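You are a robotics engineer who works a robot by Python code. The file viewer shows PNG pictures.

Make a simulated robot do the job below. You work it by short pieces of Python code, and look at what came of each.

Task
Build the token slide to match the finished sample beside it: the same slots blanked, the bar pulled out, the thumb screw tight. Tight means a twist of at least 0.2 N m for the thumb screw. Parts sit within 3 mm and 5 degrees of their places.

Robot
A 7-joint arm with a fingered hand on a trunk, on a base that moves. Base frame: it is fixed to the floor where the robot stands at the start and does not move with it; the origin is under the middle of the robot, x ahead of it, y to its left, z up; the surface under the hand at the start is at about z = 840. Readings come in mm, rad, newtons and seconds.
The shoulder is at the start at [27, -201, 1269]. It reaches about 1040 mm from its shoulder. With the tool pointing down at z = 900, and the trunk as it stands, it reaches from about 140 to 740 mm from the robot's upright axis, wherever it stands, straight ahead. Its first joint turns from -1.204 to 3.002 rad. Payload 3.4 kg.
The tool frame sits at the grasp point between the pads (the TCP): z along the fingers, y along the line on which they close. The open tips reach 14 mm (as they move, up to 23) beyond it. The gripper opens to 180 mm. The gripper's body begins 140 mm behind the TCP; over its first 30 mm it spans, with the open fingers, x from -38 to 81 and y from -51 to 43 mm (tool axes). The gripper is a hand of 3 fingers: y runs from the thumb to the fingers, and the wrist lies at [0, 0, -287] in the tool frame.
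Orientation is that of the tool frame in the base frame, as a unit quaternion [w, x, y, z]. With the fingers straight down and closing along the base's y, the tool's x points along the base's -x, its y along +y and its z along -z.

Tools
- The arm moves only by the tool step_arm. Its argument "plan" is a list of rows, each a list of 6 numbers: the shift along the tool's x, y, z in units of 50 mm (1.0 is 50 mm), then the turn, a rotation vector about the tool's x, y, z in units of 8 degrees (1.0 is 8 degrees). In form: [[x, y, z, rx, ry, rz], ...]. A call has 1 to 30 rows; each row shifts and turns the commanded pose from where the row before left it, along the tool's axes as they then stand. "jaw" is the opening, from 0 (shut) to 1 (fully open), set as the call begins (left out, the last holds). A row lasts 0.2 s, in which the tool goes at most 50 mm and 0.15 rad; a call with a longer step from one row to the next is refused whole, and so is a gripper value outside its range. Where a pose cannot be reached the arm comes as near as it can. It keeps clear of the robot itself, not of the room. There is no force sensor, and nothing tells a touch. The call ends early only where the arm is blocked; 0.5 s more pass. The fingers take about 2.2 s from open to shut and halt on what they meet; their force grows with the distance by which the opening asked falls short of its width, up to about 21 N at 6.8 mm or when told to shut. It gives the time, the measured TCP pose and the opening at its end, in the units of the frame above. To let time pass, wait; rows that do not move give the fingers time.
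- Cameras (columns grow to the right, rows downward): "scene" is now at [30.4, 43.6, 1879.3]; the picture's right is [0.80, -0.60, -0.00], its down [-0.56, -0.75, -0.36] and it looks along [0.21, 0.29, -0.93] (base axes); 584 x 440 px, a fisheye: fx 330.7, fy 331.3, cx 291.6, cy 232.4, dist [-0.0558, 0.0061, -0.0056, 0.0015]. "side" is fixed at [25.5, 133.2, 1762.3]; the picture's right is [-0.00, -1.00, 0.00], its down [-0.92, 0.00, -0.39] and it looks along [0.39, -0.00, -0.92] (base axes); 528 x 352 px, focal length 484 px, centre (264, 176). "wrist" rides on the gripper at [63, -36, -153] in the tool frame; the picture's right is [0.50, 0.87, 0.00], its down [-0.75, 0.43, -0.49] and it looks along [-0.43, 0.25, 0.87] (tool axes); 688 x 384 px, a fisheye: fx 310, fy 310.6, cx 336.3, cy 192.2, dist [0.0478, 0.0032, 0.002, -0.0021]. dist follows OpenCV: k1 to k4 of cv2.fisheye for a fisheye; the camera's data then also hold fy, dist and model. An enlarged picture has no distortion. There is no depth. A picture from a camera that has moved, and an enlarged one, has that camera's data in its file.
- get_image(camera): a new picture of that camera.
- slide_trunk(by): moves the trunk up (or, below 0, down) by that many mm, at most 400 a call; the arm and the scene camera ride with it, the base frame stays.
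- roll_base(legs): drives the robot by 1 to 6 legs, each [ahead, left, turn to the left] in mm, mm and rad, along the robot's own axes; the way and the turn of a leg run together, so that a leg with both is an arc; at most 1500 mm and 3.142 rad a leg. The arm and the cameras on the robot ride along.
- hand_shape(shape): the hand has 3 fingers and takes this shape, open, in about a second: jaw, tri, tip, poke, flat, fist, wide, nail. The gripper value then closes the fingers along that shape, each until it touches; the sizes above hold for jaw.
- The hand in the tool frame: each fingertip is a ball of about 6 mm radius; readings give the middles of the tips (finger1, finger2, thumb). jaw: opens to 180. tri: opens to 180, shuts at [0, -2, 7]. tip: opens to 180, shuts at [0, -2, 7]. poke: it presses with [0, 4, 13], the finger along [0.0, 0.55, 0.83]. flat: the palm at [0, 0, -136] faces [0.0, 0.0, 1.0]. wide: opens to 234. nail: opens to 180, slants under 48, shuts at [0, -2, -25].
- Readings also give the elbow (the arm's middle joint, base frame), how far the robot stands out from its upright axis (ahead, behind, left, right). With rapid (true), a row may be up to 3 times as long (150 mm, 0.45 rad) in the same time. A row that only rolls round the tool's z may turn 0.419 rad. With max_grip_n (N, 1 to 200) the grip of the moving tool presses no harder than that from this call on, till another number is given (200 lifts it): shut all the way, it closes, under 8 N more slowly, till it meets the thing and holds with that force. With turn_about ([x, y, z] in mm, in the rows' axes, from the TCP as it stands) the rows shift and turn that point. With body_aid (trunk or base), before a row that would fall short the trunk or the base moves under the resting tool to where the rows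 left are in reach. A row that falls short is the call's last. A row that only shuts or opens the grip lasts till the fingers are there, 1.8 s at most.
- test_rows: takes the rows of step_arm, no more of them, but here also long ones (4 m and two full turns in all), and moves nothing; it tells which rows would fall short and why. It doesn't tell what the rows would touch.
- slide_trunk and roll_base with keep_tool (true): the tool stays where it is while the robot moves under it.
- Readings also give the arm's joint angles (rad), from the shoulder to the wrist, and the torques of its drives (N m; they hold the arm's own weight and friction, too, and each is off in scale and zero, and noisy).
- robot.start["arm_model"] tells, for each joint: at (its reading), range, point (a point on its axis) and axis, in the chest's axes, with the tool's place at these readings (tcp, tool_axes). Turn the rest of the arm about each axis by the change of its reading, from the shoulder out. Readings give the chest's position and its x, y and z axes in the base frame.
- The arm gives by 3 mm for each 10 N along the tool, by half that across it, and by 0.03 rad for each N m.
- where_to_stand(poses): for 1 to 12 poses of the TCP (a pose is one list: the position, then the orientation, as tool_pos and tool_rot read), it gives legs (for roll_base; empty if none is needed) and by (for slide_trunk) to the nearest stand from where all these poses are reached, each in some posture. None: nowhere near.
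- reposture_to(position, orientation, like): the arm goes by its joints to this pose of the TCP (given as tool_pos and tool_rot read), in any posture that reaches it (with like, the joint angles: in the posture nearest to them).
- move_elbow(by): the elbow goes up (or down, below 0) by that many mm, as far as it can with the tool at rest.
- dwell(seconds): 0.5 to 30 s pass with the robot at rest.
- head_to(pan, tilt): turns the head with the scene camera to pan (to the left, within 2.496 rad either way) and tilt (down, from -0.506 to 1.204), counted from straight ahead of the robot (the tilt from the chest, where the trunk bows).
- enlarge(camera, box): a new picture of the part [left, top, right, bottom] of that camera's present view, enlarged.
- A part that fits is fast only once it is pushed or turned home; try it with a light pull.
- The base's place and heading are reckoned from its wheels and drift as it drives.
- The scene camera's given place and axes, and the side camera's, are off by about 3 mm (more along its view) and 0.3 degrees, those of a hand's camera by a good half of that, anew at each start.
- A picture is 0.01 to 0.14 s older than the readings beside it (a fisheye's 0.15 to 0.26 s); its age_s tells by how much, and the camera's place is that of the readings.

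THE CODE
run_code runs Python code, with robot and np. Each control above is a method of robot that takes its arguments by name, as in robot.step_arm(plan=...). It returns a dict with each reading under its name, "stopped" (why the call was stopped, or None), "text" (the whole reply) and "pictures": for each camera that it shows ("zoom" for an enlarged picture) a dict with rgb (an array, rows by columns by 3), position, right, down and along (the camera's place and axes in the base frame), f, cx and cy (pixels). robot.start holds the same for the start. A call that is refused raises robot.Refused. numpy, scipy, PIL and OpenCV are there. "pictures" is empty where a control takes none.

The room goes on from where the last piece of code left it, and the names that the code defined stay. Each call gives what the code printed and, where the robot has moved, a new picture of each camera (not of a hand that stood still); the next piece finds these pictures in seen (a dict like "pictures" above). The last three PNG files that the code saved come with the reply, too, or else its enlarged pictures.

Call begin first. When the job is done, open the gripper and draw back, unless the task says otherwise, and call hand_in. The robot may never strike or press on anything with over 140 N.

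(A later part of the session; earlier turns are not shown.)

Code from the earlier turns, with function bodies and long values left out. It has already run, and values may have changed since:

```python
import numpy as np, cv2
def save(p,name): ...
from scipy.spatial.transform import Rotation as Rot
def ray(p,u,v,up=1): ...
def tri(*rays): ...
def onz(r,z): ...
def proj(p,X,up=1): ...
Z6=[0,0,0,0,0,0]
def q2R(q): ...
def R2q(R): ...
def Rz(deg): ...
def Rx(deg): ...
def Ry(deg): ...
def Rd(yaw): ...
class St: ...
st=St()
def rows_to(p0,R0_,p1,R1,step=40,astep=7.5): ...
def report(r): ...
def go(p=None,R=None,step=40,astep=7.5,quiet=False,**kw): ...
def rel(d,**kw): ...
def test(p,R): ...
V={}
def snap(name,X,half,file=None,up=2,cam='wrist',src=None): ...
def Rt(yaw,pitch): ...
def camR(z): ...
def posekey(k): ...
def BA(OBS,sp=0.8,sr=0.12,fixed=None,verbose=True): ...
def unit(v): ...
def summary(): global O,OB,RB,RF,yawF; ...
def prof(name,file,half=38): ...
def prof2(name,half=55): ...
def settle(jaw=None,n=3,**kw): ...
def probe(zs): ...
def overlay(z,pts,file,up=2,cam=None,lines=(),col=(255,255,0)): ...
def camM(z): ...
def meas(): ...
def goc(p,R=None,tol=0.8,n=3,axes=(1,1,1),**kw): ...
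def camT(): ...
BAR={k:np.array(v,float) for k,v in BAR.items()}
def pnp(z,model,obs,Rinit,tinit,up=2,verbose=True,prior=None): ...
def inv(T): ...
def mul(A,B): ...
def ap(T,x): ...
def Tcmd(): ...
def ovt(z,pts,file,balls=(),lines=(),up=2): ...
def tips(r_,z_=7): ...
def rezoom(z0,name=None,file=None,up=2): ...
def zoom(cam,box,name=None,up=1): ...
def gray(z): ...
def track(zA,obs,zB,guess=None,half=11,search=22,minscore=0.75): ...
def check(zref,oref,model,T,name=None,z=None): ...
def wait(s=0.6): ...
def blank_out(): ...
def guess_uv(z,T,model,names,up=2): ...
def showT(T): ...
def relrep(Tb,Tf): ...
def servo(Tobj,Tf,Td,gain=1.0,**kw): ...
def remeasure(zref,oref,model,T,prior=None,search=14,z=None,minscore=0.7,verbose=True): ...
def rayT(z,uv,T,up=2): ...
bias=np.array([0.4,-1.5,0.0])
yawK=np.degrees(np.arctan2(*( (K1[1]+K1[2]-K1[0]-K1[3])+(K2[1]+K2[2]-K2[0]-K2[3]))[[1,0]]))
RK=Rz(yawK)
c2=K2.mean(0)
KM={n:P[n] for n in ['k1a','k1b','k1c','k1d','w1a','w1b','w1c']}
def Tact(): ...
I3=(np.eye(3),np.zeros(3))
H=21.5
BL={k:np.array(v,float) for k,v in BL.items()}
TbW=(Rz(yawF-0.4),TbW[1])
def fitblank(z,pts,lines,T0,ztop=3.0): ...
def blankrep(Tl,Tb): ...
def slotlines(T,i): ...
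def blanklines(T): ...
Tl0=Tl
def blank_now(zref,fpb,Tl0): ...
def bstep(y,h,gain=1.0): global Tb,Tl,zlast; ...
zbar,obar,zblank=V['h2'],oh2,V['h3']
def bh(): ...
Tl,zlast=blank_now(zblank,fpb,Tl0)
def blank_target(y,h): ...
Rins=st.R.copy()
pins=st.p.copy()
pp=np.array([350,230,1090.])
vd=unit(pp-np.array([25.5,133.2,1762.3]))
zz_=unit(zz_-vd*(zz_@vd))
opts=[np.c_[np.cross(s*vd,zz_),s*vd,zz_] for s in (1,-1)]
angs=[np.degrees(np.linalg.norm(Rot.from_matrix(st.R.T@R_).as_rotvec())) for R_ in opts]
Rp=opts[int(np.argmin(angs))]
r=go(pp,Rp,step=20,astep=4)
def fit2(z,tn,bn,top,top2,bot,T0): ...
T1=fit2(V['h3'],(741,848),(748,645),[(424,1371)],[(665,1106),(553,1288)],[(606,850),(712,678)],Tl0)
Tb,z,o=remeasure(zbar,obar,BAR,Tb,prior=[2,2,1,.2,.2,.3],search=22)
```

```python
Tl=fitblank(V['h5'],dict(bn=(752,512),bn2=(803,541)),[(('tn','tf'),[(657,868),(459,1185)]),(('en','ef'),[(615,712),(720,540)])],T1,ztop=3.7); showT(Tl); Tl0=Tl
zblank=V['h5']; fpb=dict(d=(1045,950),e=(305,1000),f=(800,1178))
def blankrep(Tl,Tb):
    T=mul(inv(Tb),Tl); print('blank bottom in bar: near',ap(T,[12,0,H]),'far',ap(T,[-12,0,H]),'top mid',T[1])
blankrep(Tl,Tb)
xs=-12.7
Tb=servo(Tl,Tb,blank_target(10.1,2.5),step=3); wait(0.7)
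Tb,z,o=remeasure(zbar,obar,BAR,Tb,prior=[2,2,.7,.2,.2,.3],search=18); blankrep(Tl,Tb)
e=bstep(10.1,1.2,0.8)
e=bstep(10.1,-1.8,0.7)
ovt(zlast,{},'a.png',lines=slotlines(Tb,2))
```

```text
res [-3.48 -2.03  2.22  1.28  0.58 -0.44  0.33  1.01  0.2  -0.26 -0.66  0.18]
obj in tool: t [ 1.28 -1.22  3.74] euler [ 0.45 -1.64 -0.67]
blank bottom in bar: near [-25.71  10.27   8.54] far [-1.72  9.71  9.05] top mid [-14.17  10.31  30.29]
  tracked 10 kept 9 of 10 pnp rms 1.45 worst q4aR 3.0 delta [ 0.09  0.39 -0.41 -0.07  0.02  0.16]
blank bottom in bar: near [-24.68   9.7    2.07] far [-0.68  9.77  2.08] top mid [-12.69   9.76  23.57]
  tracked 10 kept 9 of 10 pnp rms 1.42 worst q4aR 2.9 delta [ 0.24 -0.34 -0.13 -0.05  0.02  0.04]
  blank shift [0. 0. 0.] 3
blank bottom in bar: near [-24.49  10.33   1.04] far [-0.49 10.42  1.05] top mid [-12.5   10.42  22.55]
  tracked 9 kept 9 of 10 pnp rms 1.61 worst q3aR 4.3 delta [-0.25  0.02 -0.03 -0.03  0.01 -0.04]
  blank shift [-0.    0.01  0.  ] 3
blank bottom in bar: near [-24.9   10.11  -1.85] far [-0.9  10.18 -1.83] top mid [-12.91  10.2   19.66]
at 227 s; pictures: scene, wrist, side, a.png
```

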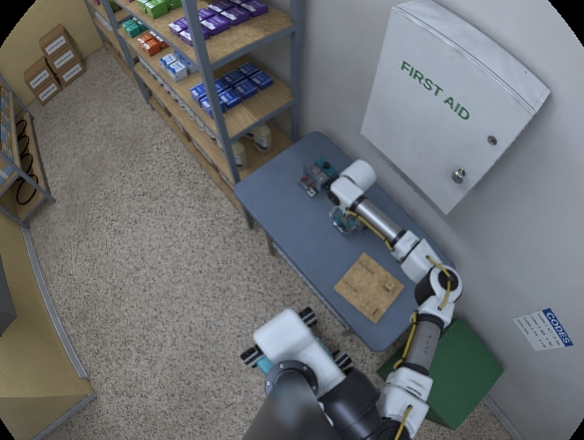

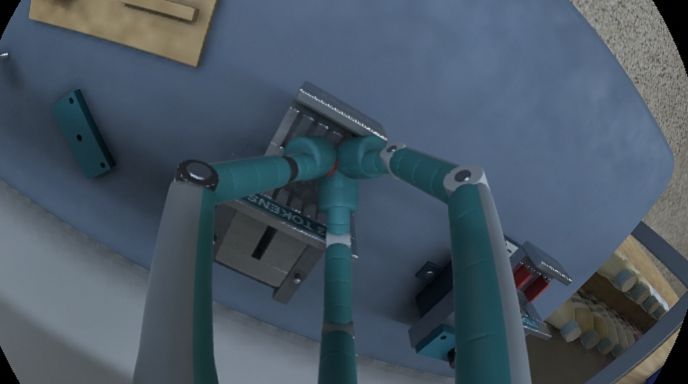

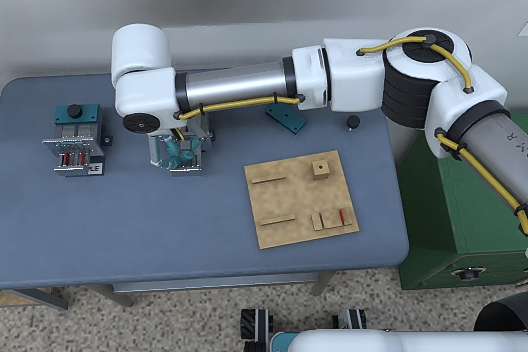

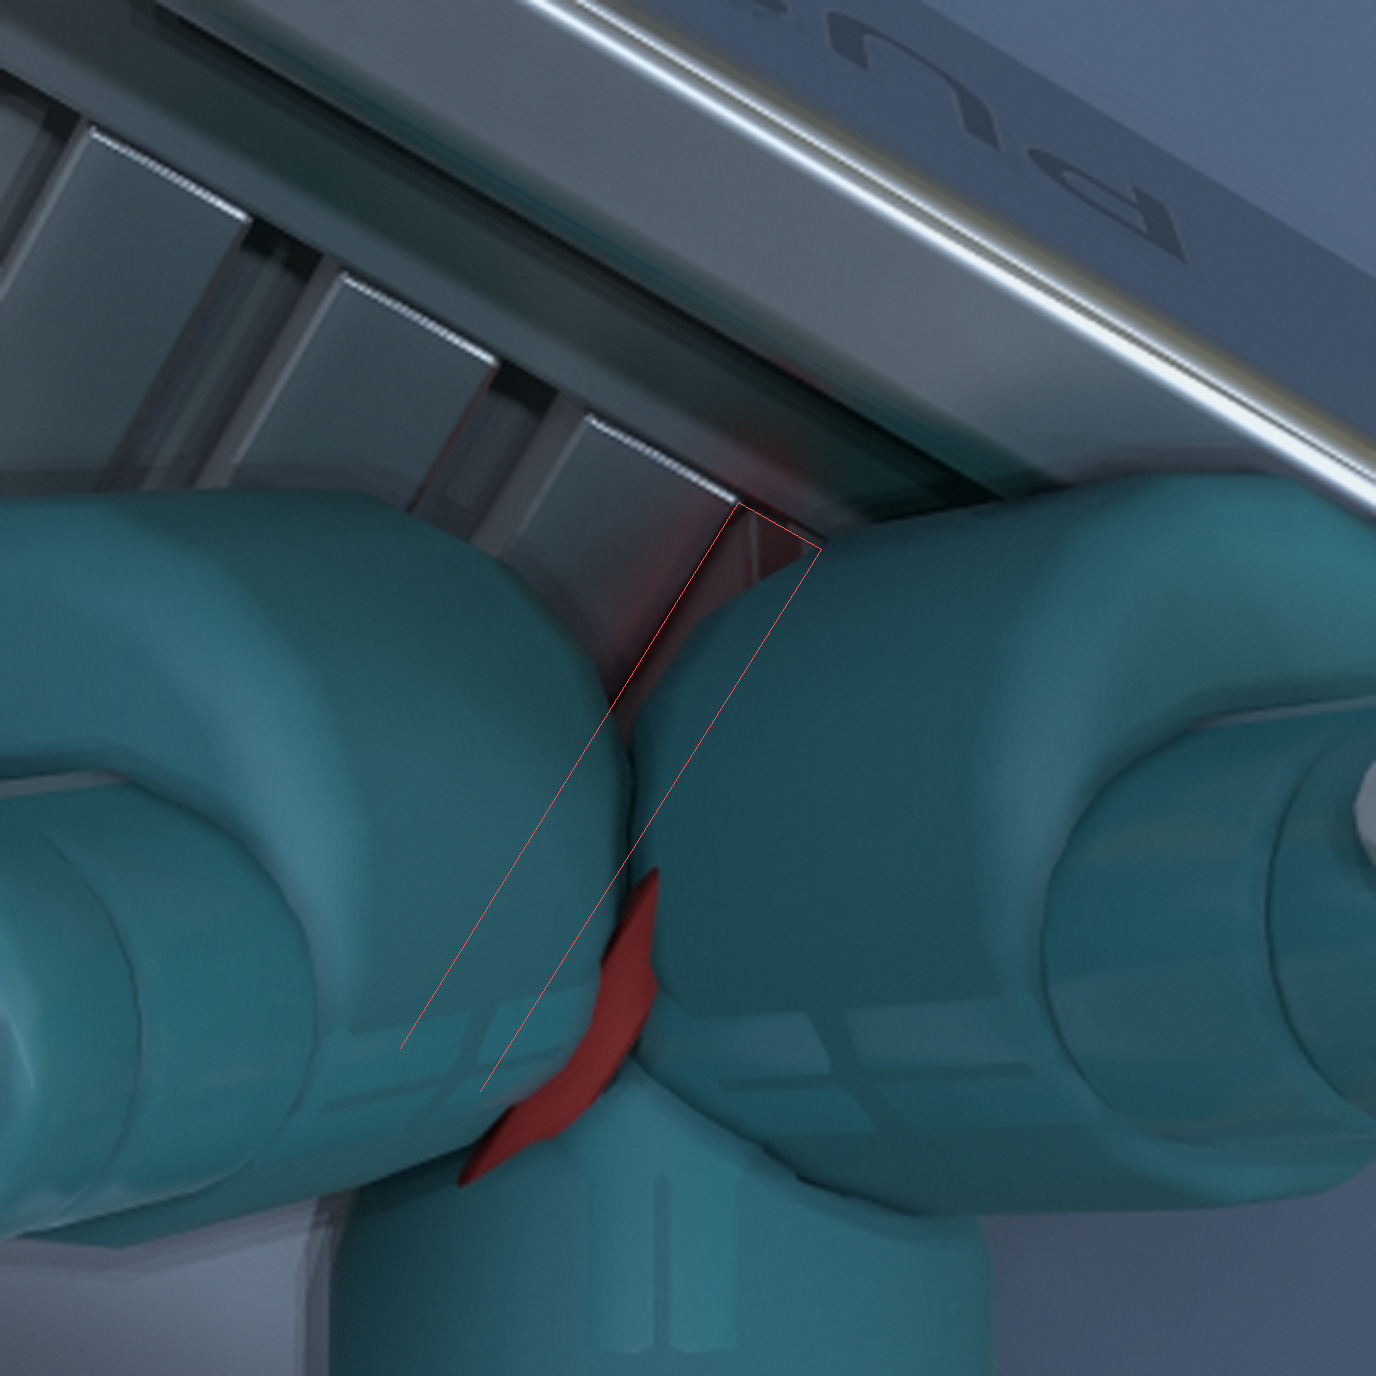

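```python
def bmeasure(search=20,pz=2):
    global Tb,Tl,zlast
    Tb,z,o=remeasure(zbar,obar,BAR,Tb,prior=[2,2,pz,.2,.2,.3],search=search)
    Tl,zlast=blank_now(zblank,fpb,Tl0); blankrep(Tl,Tb)
def wiggle(pts):
    p0=st.p.copy(); R0_=st.R.copy(); rows=[]; p=p0;R=R0_
    for dx,dy,a in pts+[(0,0,0)]:
        p1=p0+RF@[dx,dy,0]; R1=Rz(a)@R0_; rows+=rows_to(p,R,p1,R1,50,8)+[Z6]; p,R=p1,R1
    st.last=robot.step_arm(plan=rows)
def descend(y,hend):
    for i in range(7):
        h0=bh(); ht=max(h0-2.0,hend); e=bstep(y,ht,0.4)
        print('   step',round(ht-h0,2),'got',round(bh()-h0,2))
        if bh()-ht>1.3: return False
        if ht<=hend: return True
ok=descend(10.1,-8.0); print(ok)
ovt(zlast,{},'a.png',lines=slotlines(Tb,2))
```

```text
tracked 10 kept 10 of 10 pnp rms 1.68 worst q3aR 4.3 delta [ 0.3   0.21  0.05  0.01 -0.   -0.33]
  blank shift [0.   0.15 0.  ] 3
blank bottom in bar: near [-24.45  10.02  -3.8 ] far [-0.45  9.96 -3.78] top mid [-12.46  10.05  17.71]
   step -2.0 got -1.95
  tracked 9 kept 9 of 10 pnp rms 1.23 worst q3aR 2.9 delta [-0.51 -0.87  0.01 -0.04  0.01  0.01]
  blank shift [-0.02  0.09  0.  ] 3
blank bottom in bar: near [-25.08  10.85  -5.81] far [-1.08 10.79 -5.78] top mid [-13.1   10.89  15.71]
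   step -2.0 got -2.01
  tracked 9 kept 9 of 10 pnp rms 1.47 worst q3aR 3.2 delta [ 0.21  0.49  0.12 -0.02  0.01 -0.05]
  blank shift [-0.01  0.1   0.  ] 3
blank bottom in bar: near [-24.73  10.07  -7.69] far [-0.73  9.99 -7.67] top mid [-12.75  10.11  13.82]
   step -2.0 got -1.88
  tracked 9 kept 9 of 10 pnp rms 1.52 worst q3aR 3.6 delta [-0.02 -0.01  0.37 -0.02  0.01 -0.04]
  blank shift [0.  0.1 0. ] 3
blank bottom in bar: near [-24.74  10.1   -7.65] far [-0.74 10.01 -7.62] top mid [-12.76  10.14  13.87]
   step -0.32 got 0.05
True
at 232 s; pictures: scene, wrist, side, a.png
```

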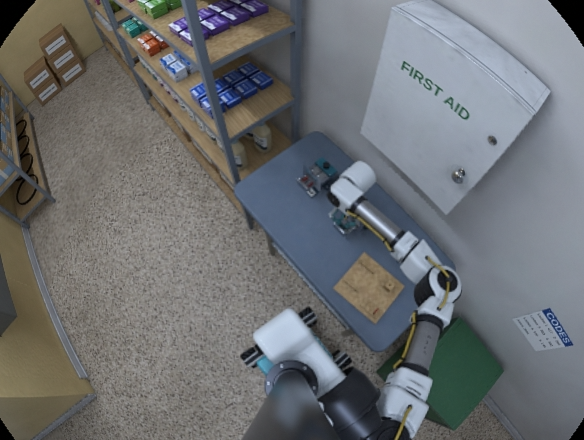

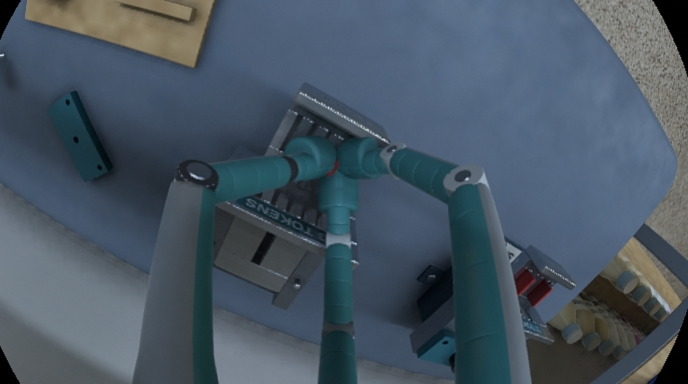

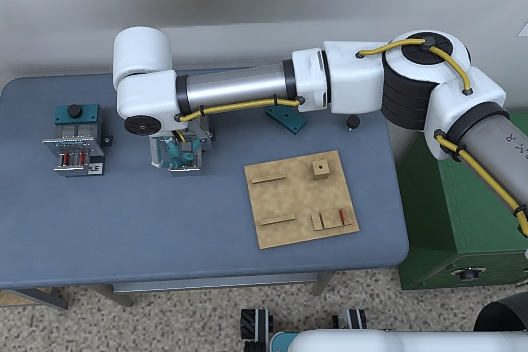

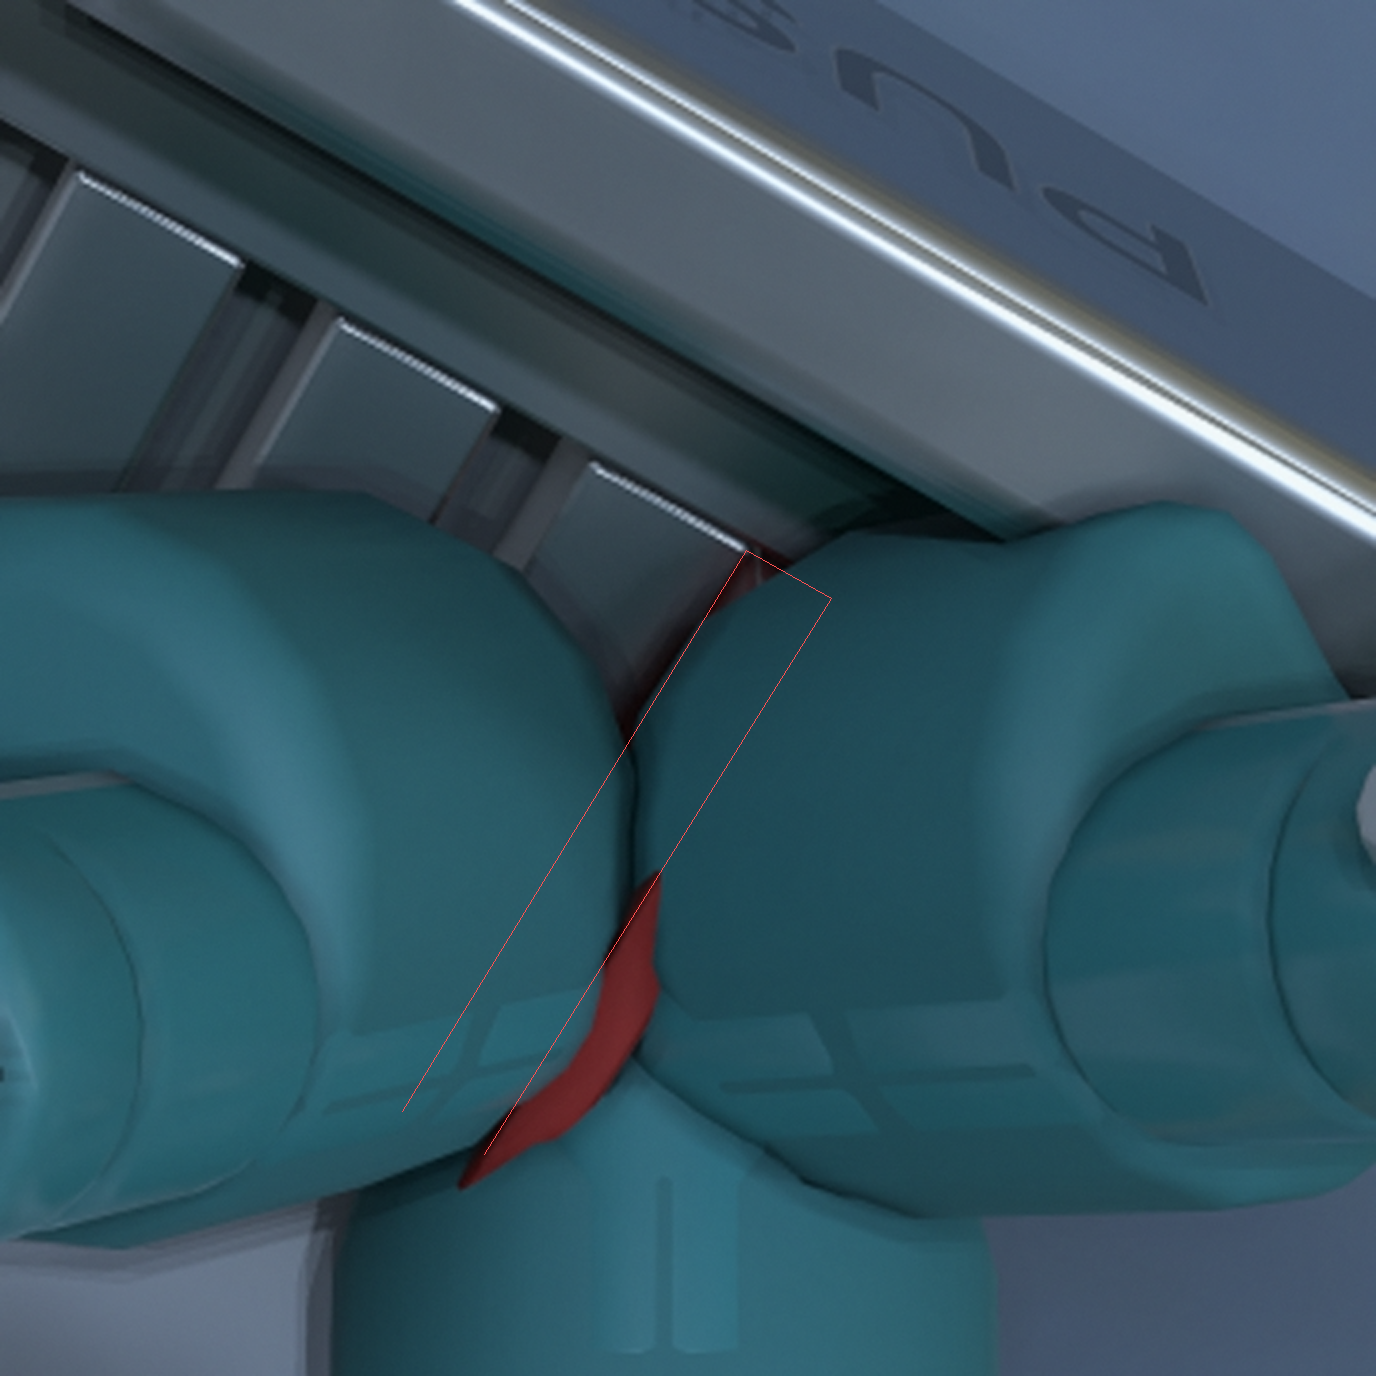

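```python
r=go(st.p+RF@[0.4,1.2,0],jaw=0.065,quiet=True); r=settle(None,4); r=wait(); print(r['gripper_width'],r['fingertips'])
rezoom(V['h5'],None,'a.png',1)
go(st.p+[0,0,8],step=2,quiet=True); go(st.p+[0,0,50],step=10,quiet=True); settle(0.25,4); wait()
zoom('wrist',[256,60,416,220],'b.png',2)
```

```text
10.2 [[7.6, 5.7, 7.2], [-7.1, 5.7, 7.2], [0.0, -10.1, 7.2]]
at 240 s; pictures: scene, wrist, side, a.png, b.png
```

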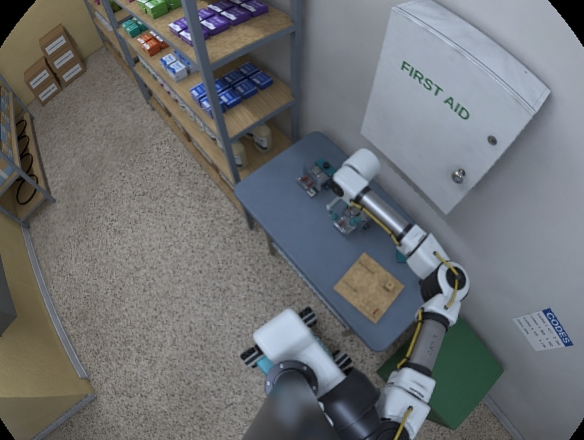

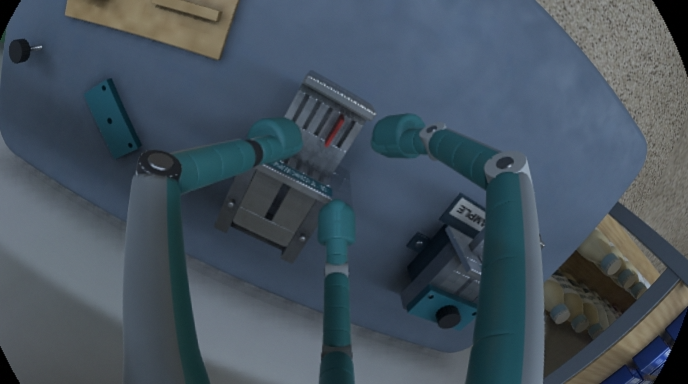

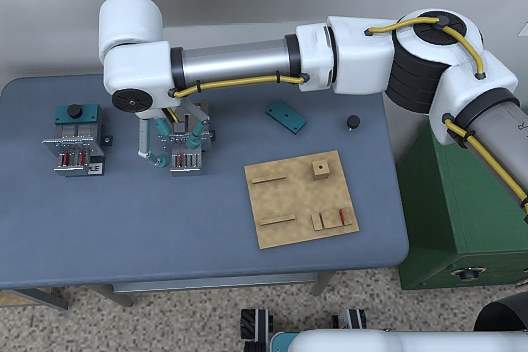

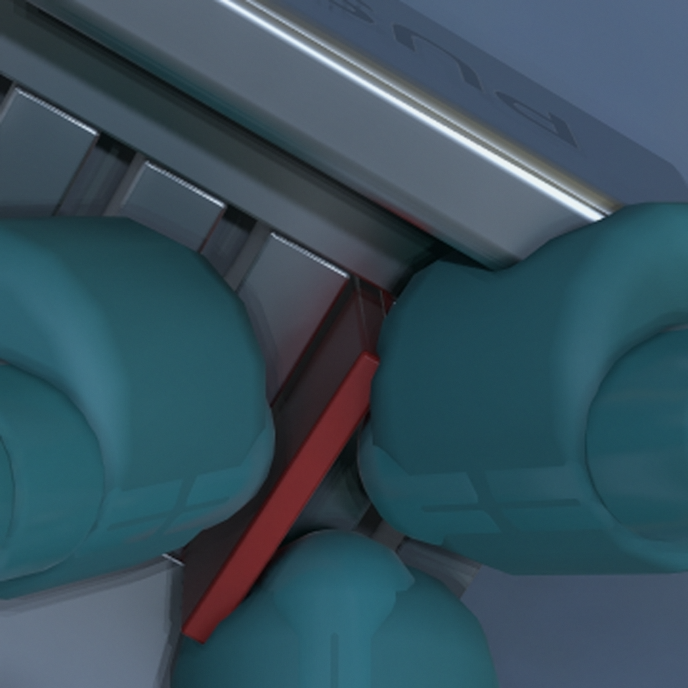

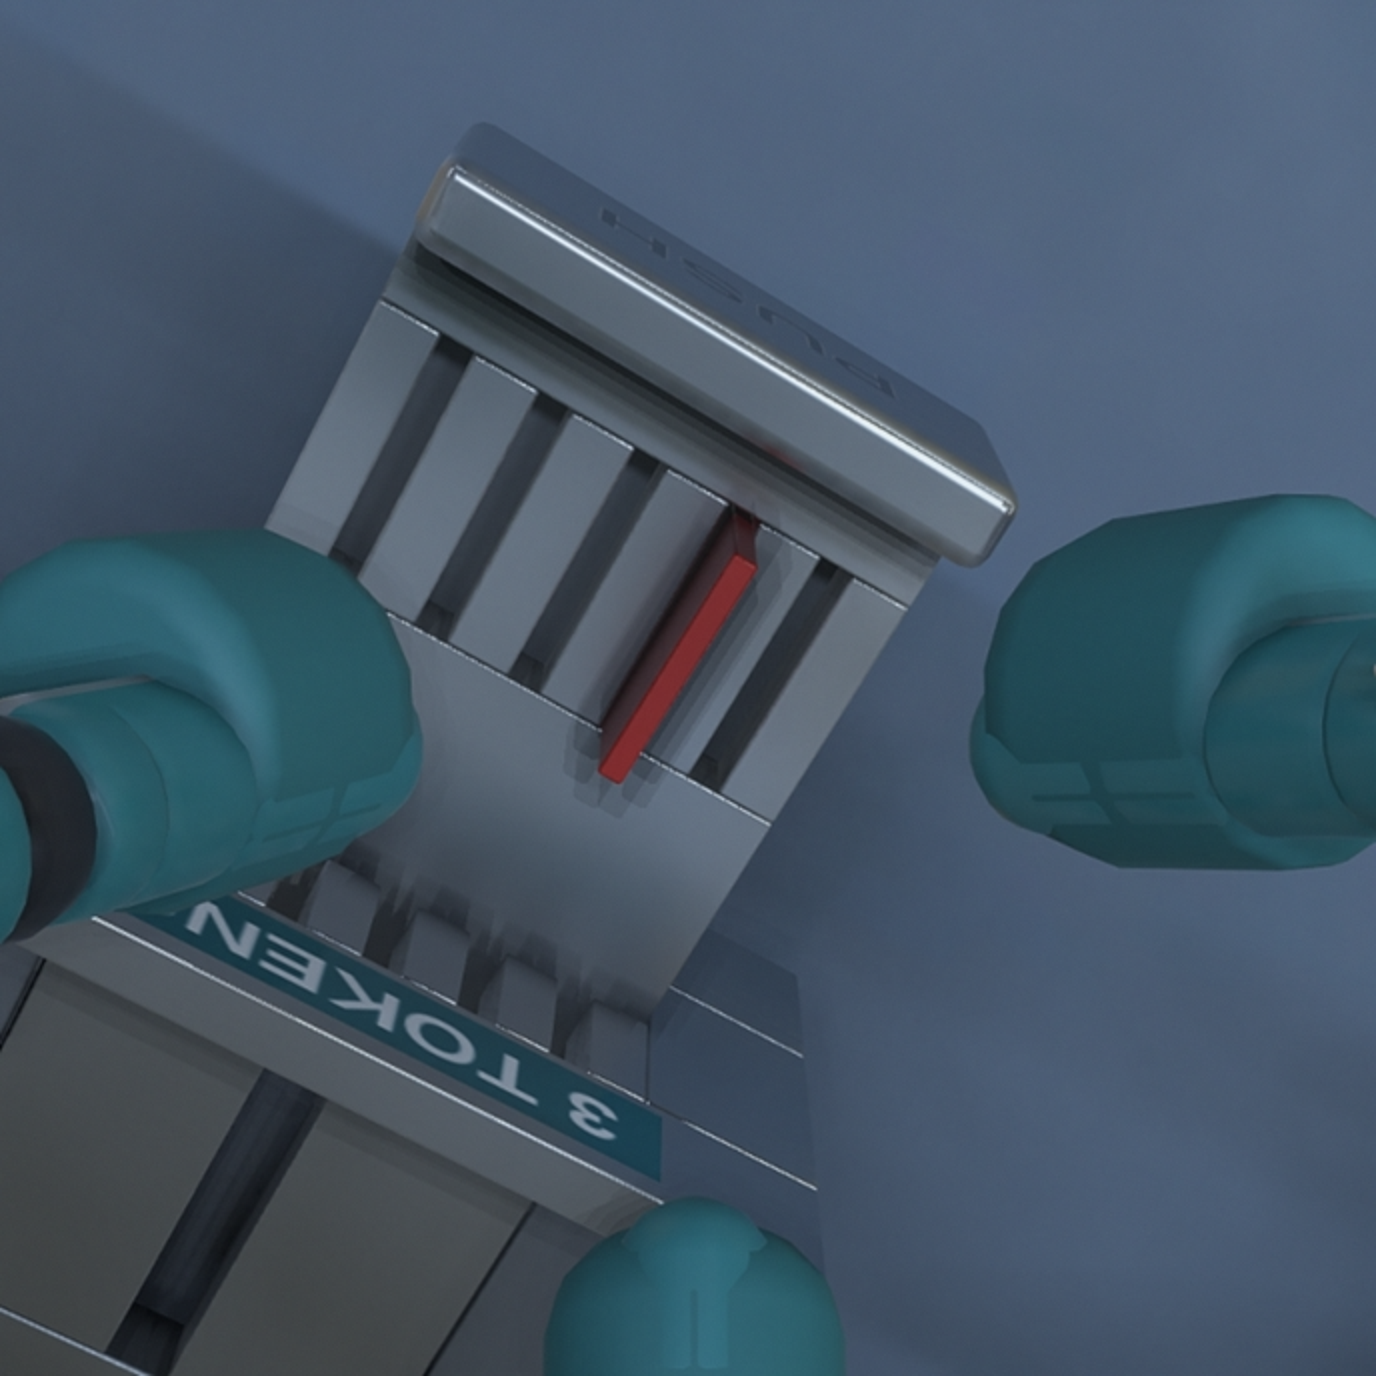

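```python
go([370,200,995],Rd(5),step=25,jaw=0.16,quiet=True)
pk=c2+RK@[0,3,4]-bias+RK@[1.5,1.3,0]
go(pk+[0,0,90],Rd(yawK),step=25,astep=6,quiet=True)
go(pk+[0,0,12],step=12); r=wait(); print(r['joint angles'],r['elbow'],r['fingertips'])
z=zoom('wrist',[256,90,416,250]); V['k10']=z
ovt(z,{n:ap(inv(Tact()),KM[n]) for n in KM if n[:2]=='k2'},'a.png',balls=tips(20.4))
```

```text
t 246.0 cmd [323.82 -15.57 884.1 ] meas-cmd [ 2.28 -1.63 -0.5 ] rot err deg [-0.1  -0.13  0.05] w 29.6 stop None
[1.203, 0.548, -1.89, 2.33, 0.981, -1.445, 0.112] [337.9, -377.8, 1234.1] [[17.7, 9.7, 7.9], [-18.2, 11.4, 7.4], [0.4, -21.5, 7.0]]
at 247 s; pictures: scene, wrist, side, a.png
```

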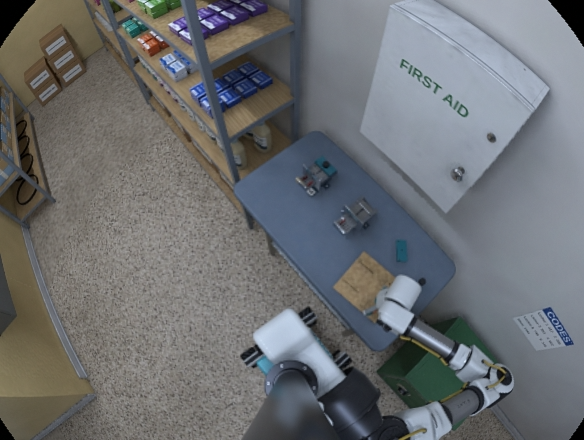

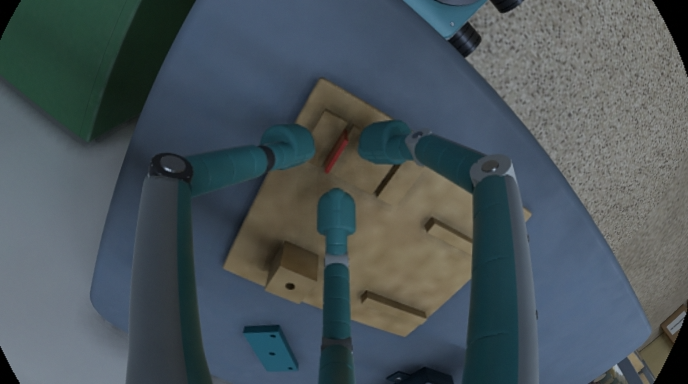

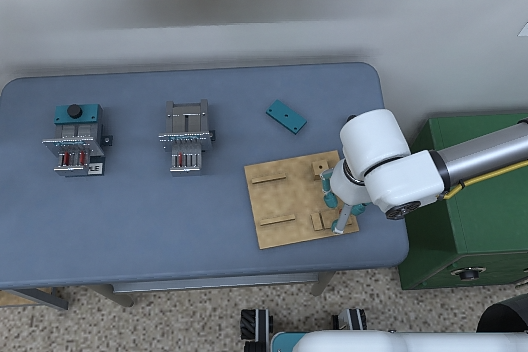

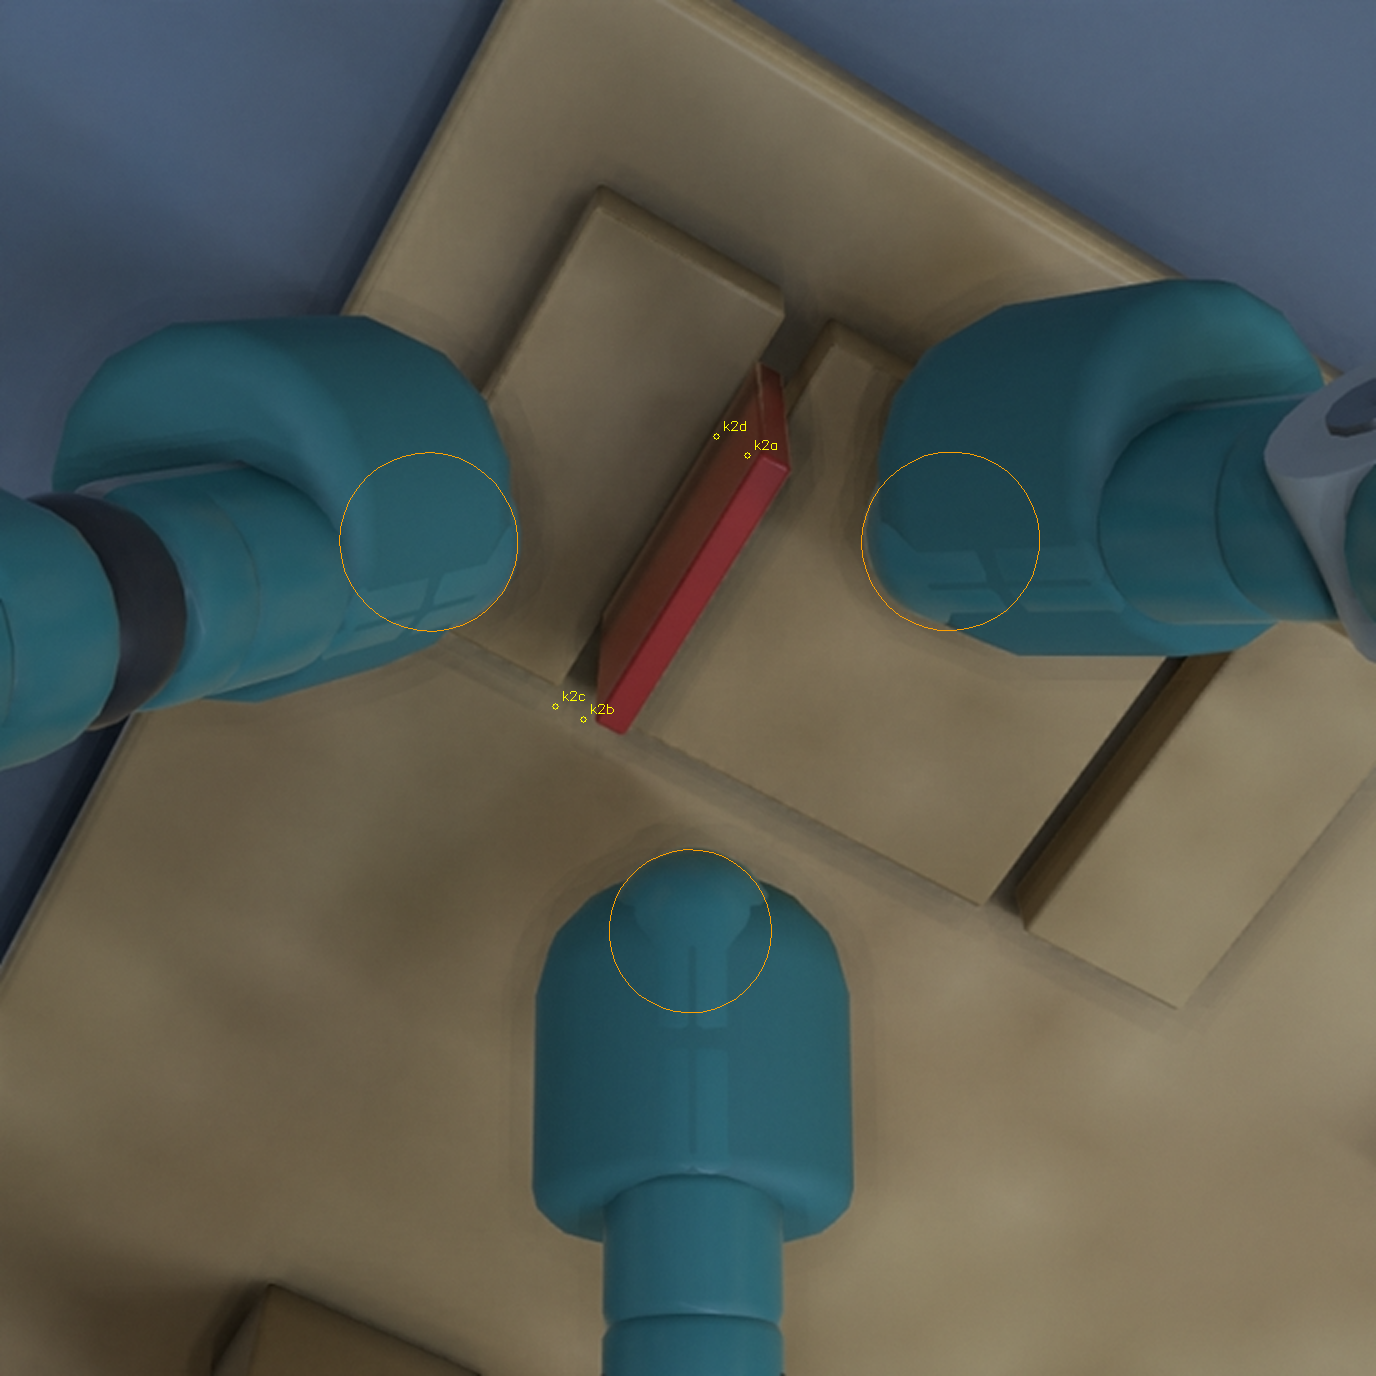

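```python
cs=np.array([onz(rayT(V['k10'],uv,I3),3.0+st.p[2]-871.5) for uv in [(761,453),(789,469),(624,735),(595,720)]]); print(cs)
d=cs.mean(0)-np.array([1.2,-2.2,2.7])
go(st.p+st.R@d,step=4,quiet=True); wait(); print(st.p)
rezoom(V['k10'],None,'a.png',1)
r=settle(0.07,4); r=settle(0.0,8,max_grip_n=12); print(r['gripper_width'],r['fingertips'])
go(st.p+[0,0,12],step=3,quiet=True); go(st.p+[0,0,45],step=10,quiet=True); r=wait(); print(r['gripper_width'],r['fingertips'])
V['h6']=zoom('wrist',[310,118,370,178],'b.png',2)
```

```text
[[14.12 -2.33 15.6 ]
 [14.09 -0.02 15.6 ]
 [-9.86  0.06 15.6 ]
 [-9.85 -2.4  15.6 ]]
[322.71 -14.74 871.2 ]
4.0 [[3.6, 2.0, 6.7], [-3.6, 3.0, 6.9], [1.0, -7.8, 6.1]]
4.0 [[3.6, 2.0, 6.7], [-3.6, 3.0, 6.9], [1.0, -7.8, 6.1]]
at 255 s; pictures: scene, wrist, side, a.png, b.png
```

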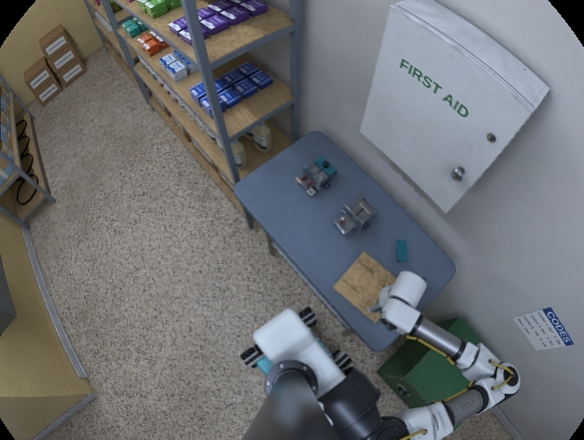

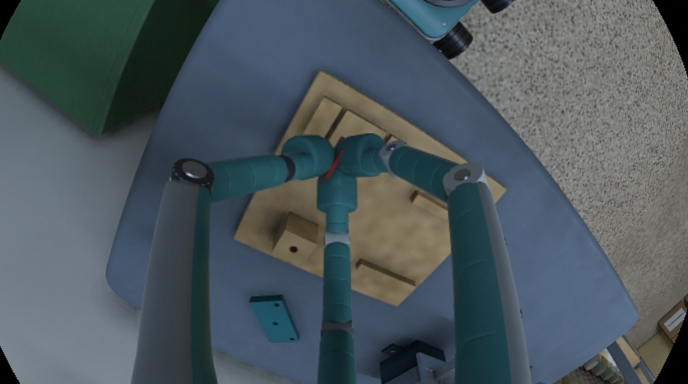

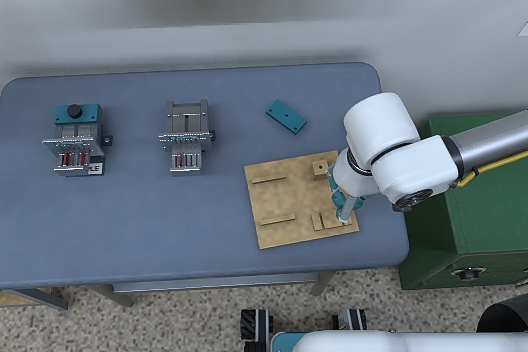

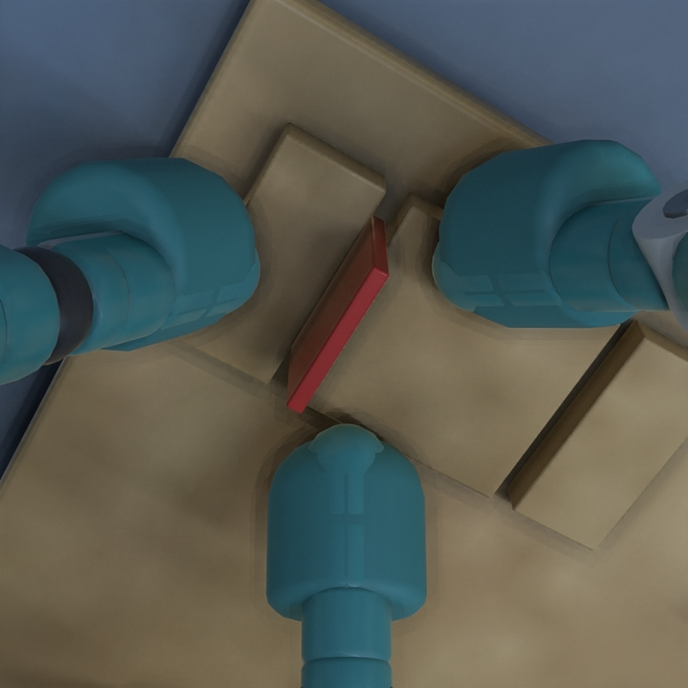

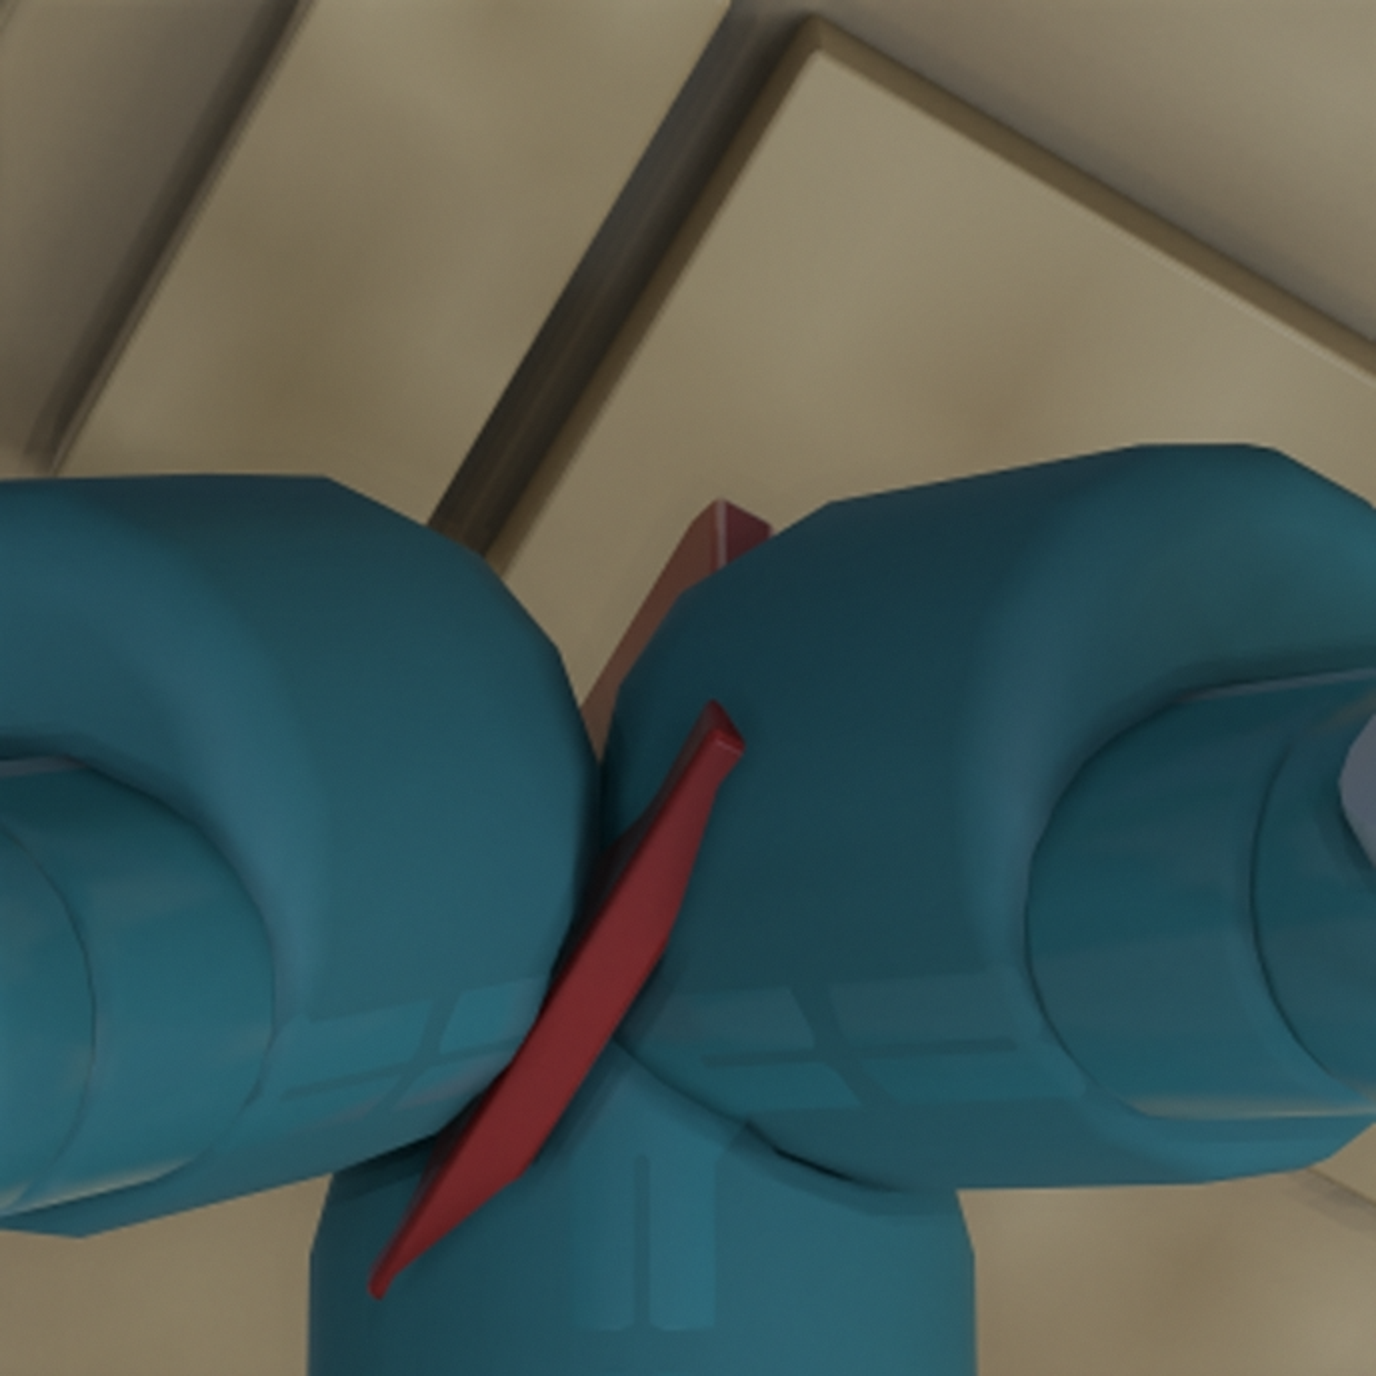

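```python
Tl=fitblank(V['h6'],dict(tn=(714,726),tf=(369,1295),bn=(720,498),bn2=(773,526)),[(('tn2','tf2'),[(662,957),(524,1174)]),(('en','ef'),[(700,517),(582,706)])],Tl0,ztop=2.3); showT(Tl); Tl0=Tl
zblank=V['h6']; fpb=dict(a=(722,730),b=(380,1285),c=(524,1174))
N=mul(mul(TbW,blank_target(-20.1,45)),inv(Tl))
go([330,120,985],step=20,quiet=True)
go(N[1]-bias+[-10,0,20],N[0],step=20,quiet=True)
N=mul(mul(TbW,blank_target(-20.1,9)),inv(Tl)); go(N[1]-bias+[-0.8,1.0,0],N[0],step=8); r=wait(); print(r['gripper_width'],r['fingertips'])
z=zoom('wrist',[276,70,416,210]); V['h7']=z
Tb=mul(inv(Tact()),TbW)
ovt(z,{n:ap(Tb,BAR[n]) for n in BAR if n[0]!='q' or n[2]=='a'},'a.png')
Tl,zlast=blank_now(zblank,fpb,Tl0)
```

```text
res [ 1.17  2.39  1.92 -3.19 -2.81 -0.39  2.89  2.81 -2.67  0.13 -2.99  1.84 -3.38  0.05  1.02 -0.41]
obj in tool: t [ 0.58 -2.42  1.62] euler [-1.03  2.54  0.11]
t 262.1 cmd [421.23 268.7  939.05] meas-cmd [ 0.97 -2.6  -0.65] rot err deg [0.25 0.02 0.24] w 4.0 stop None
4.0 [[3.6, 2.0, 6.7], [-3.6, 3.0, 6.9], [1.0, -7.8, 6.1]]
  blank shift [ 0.08  0.11 -0.  ] 3
at 263 s; pictures: scene, wrist, side, a.png
```

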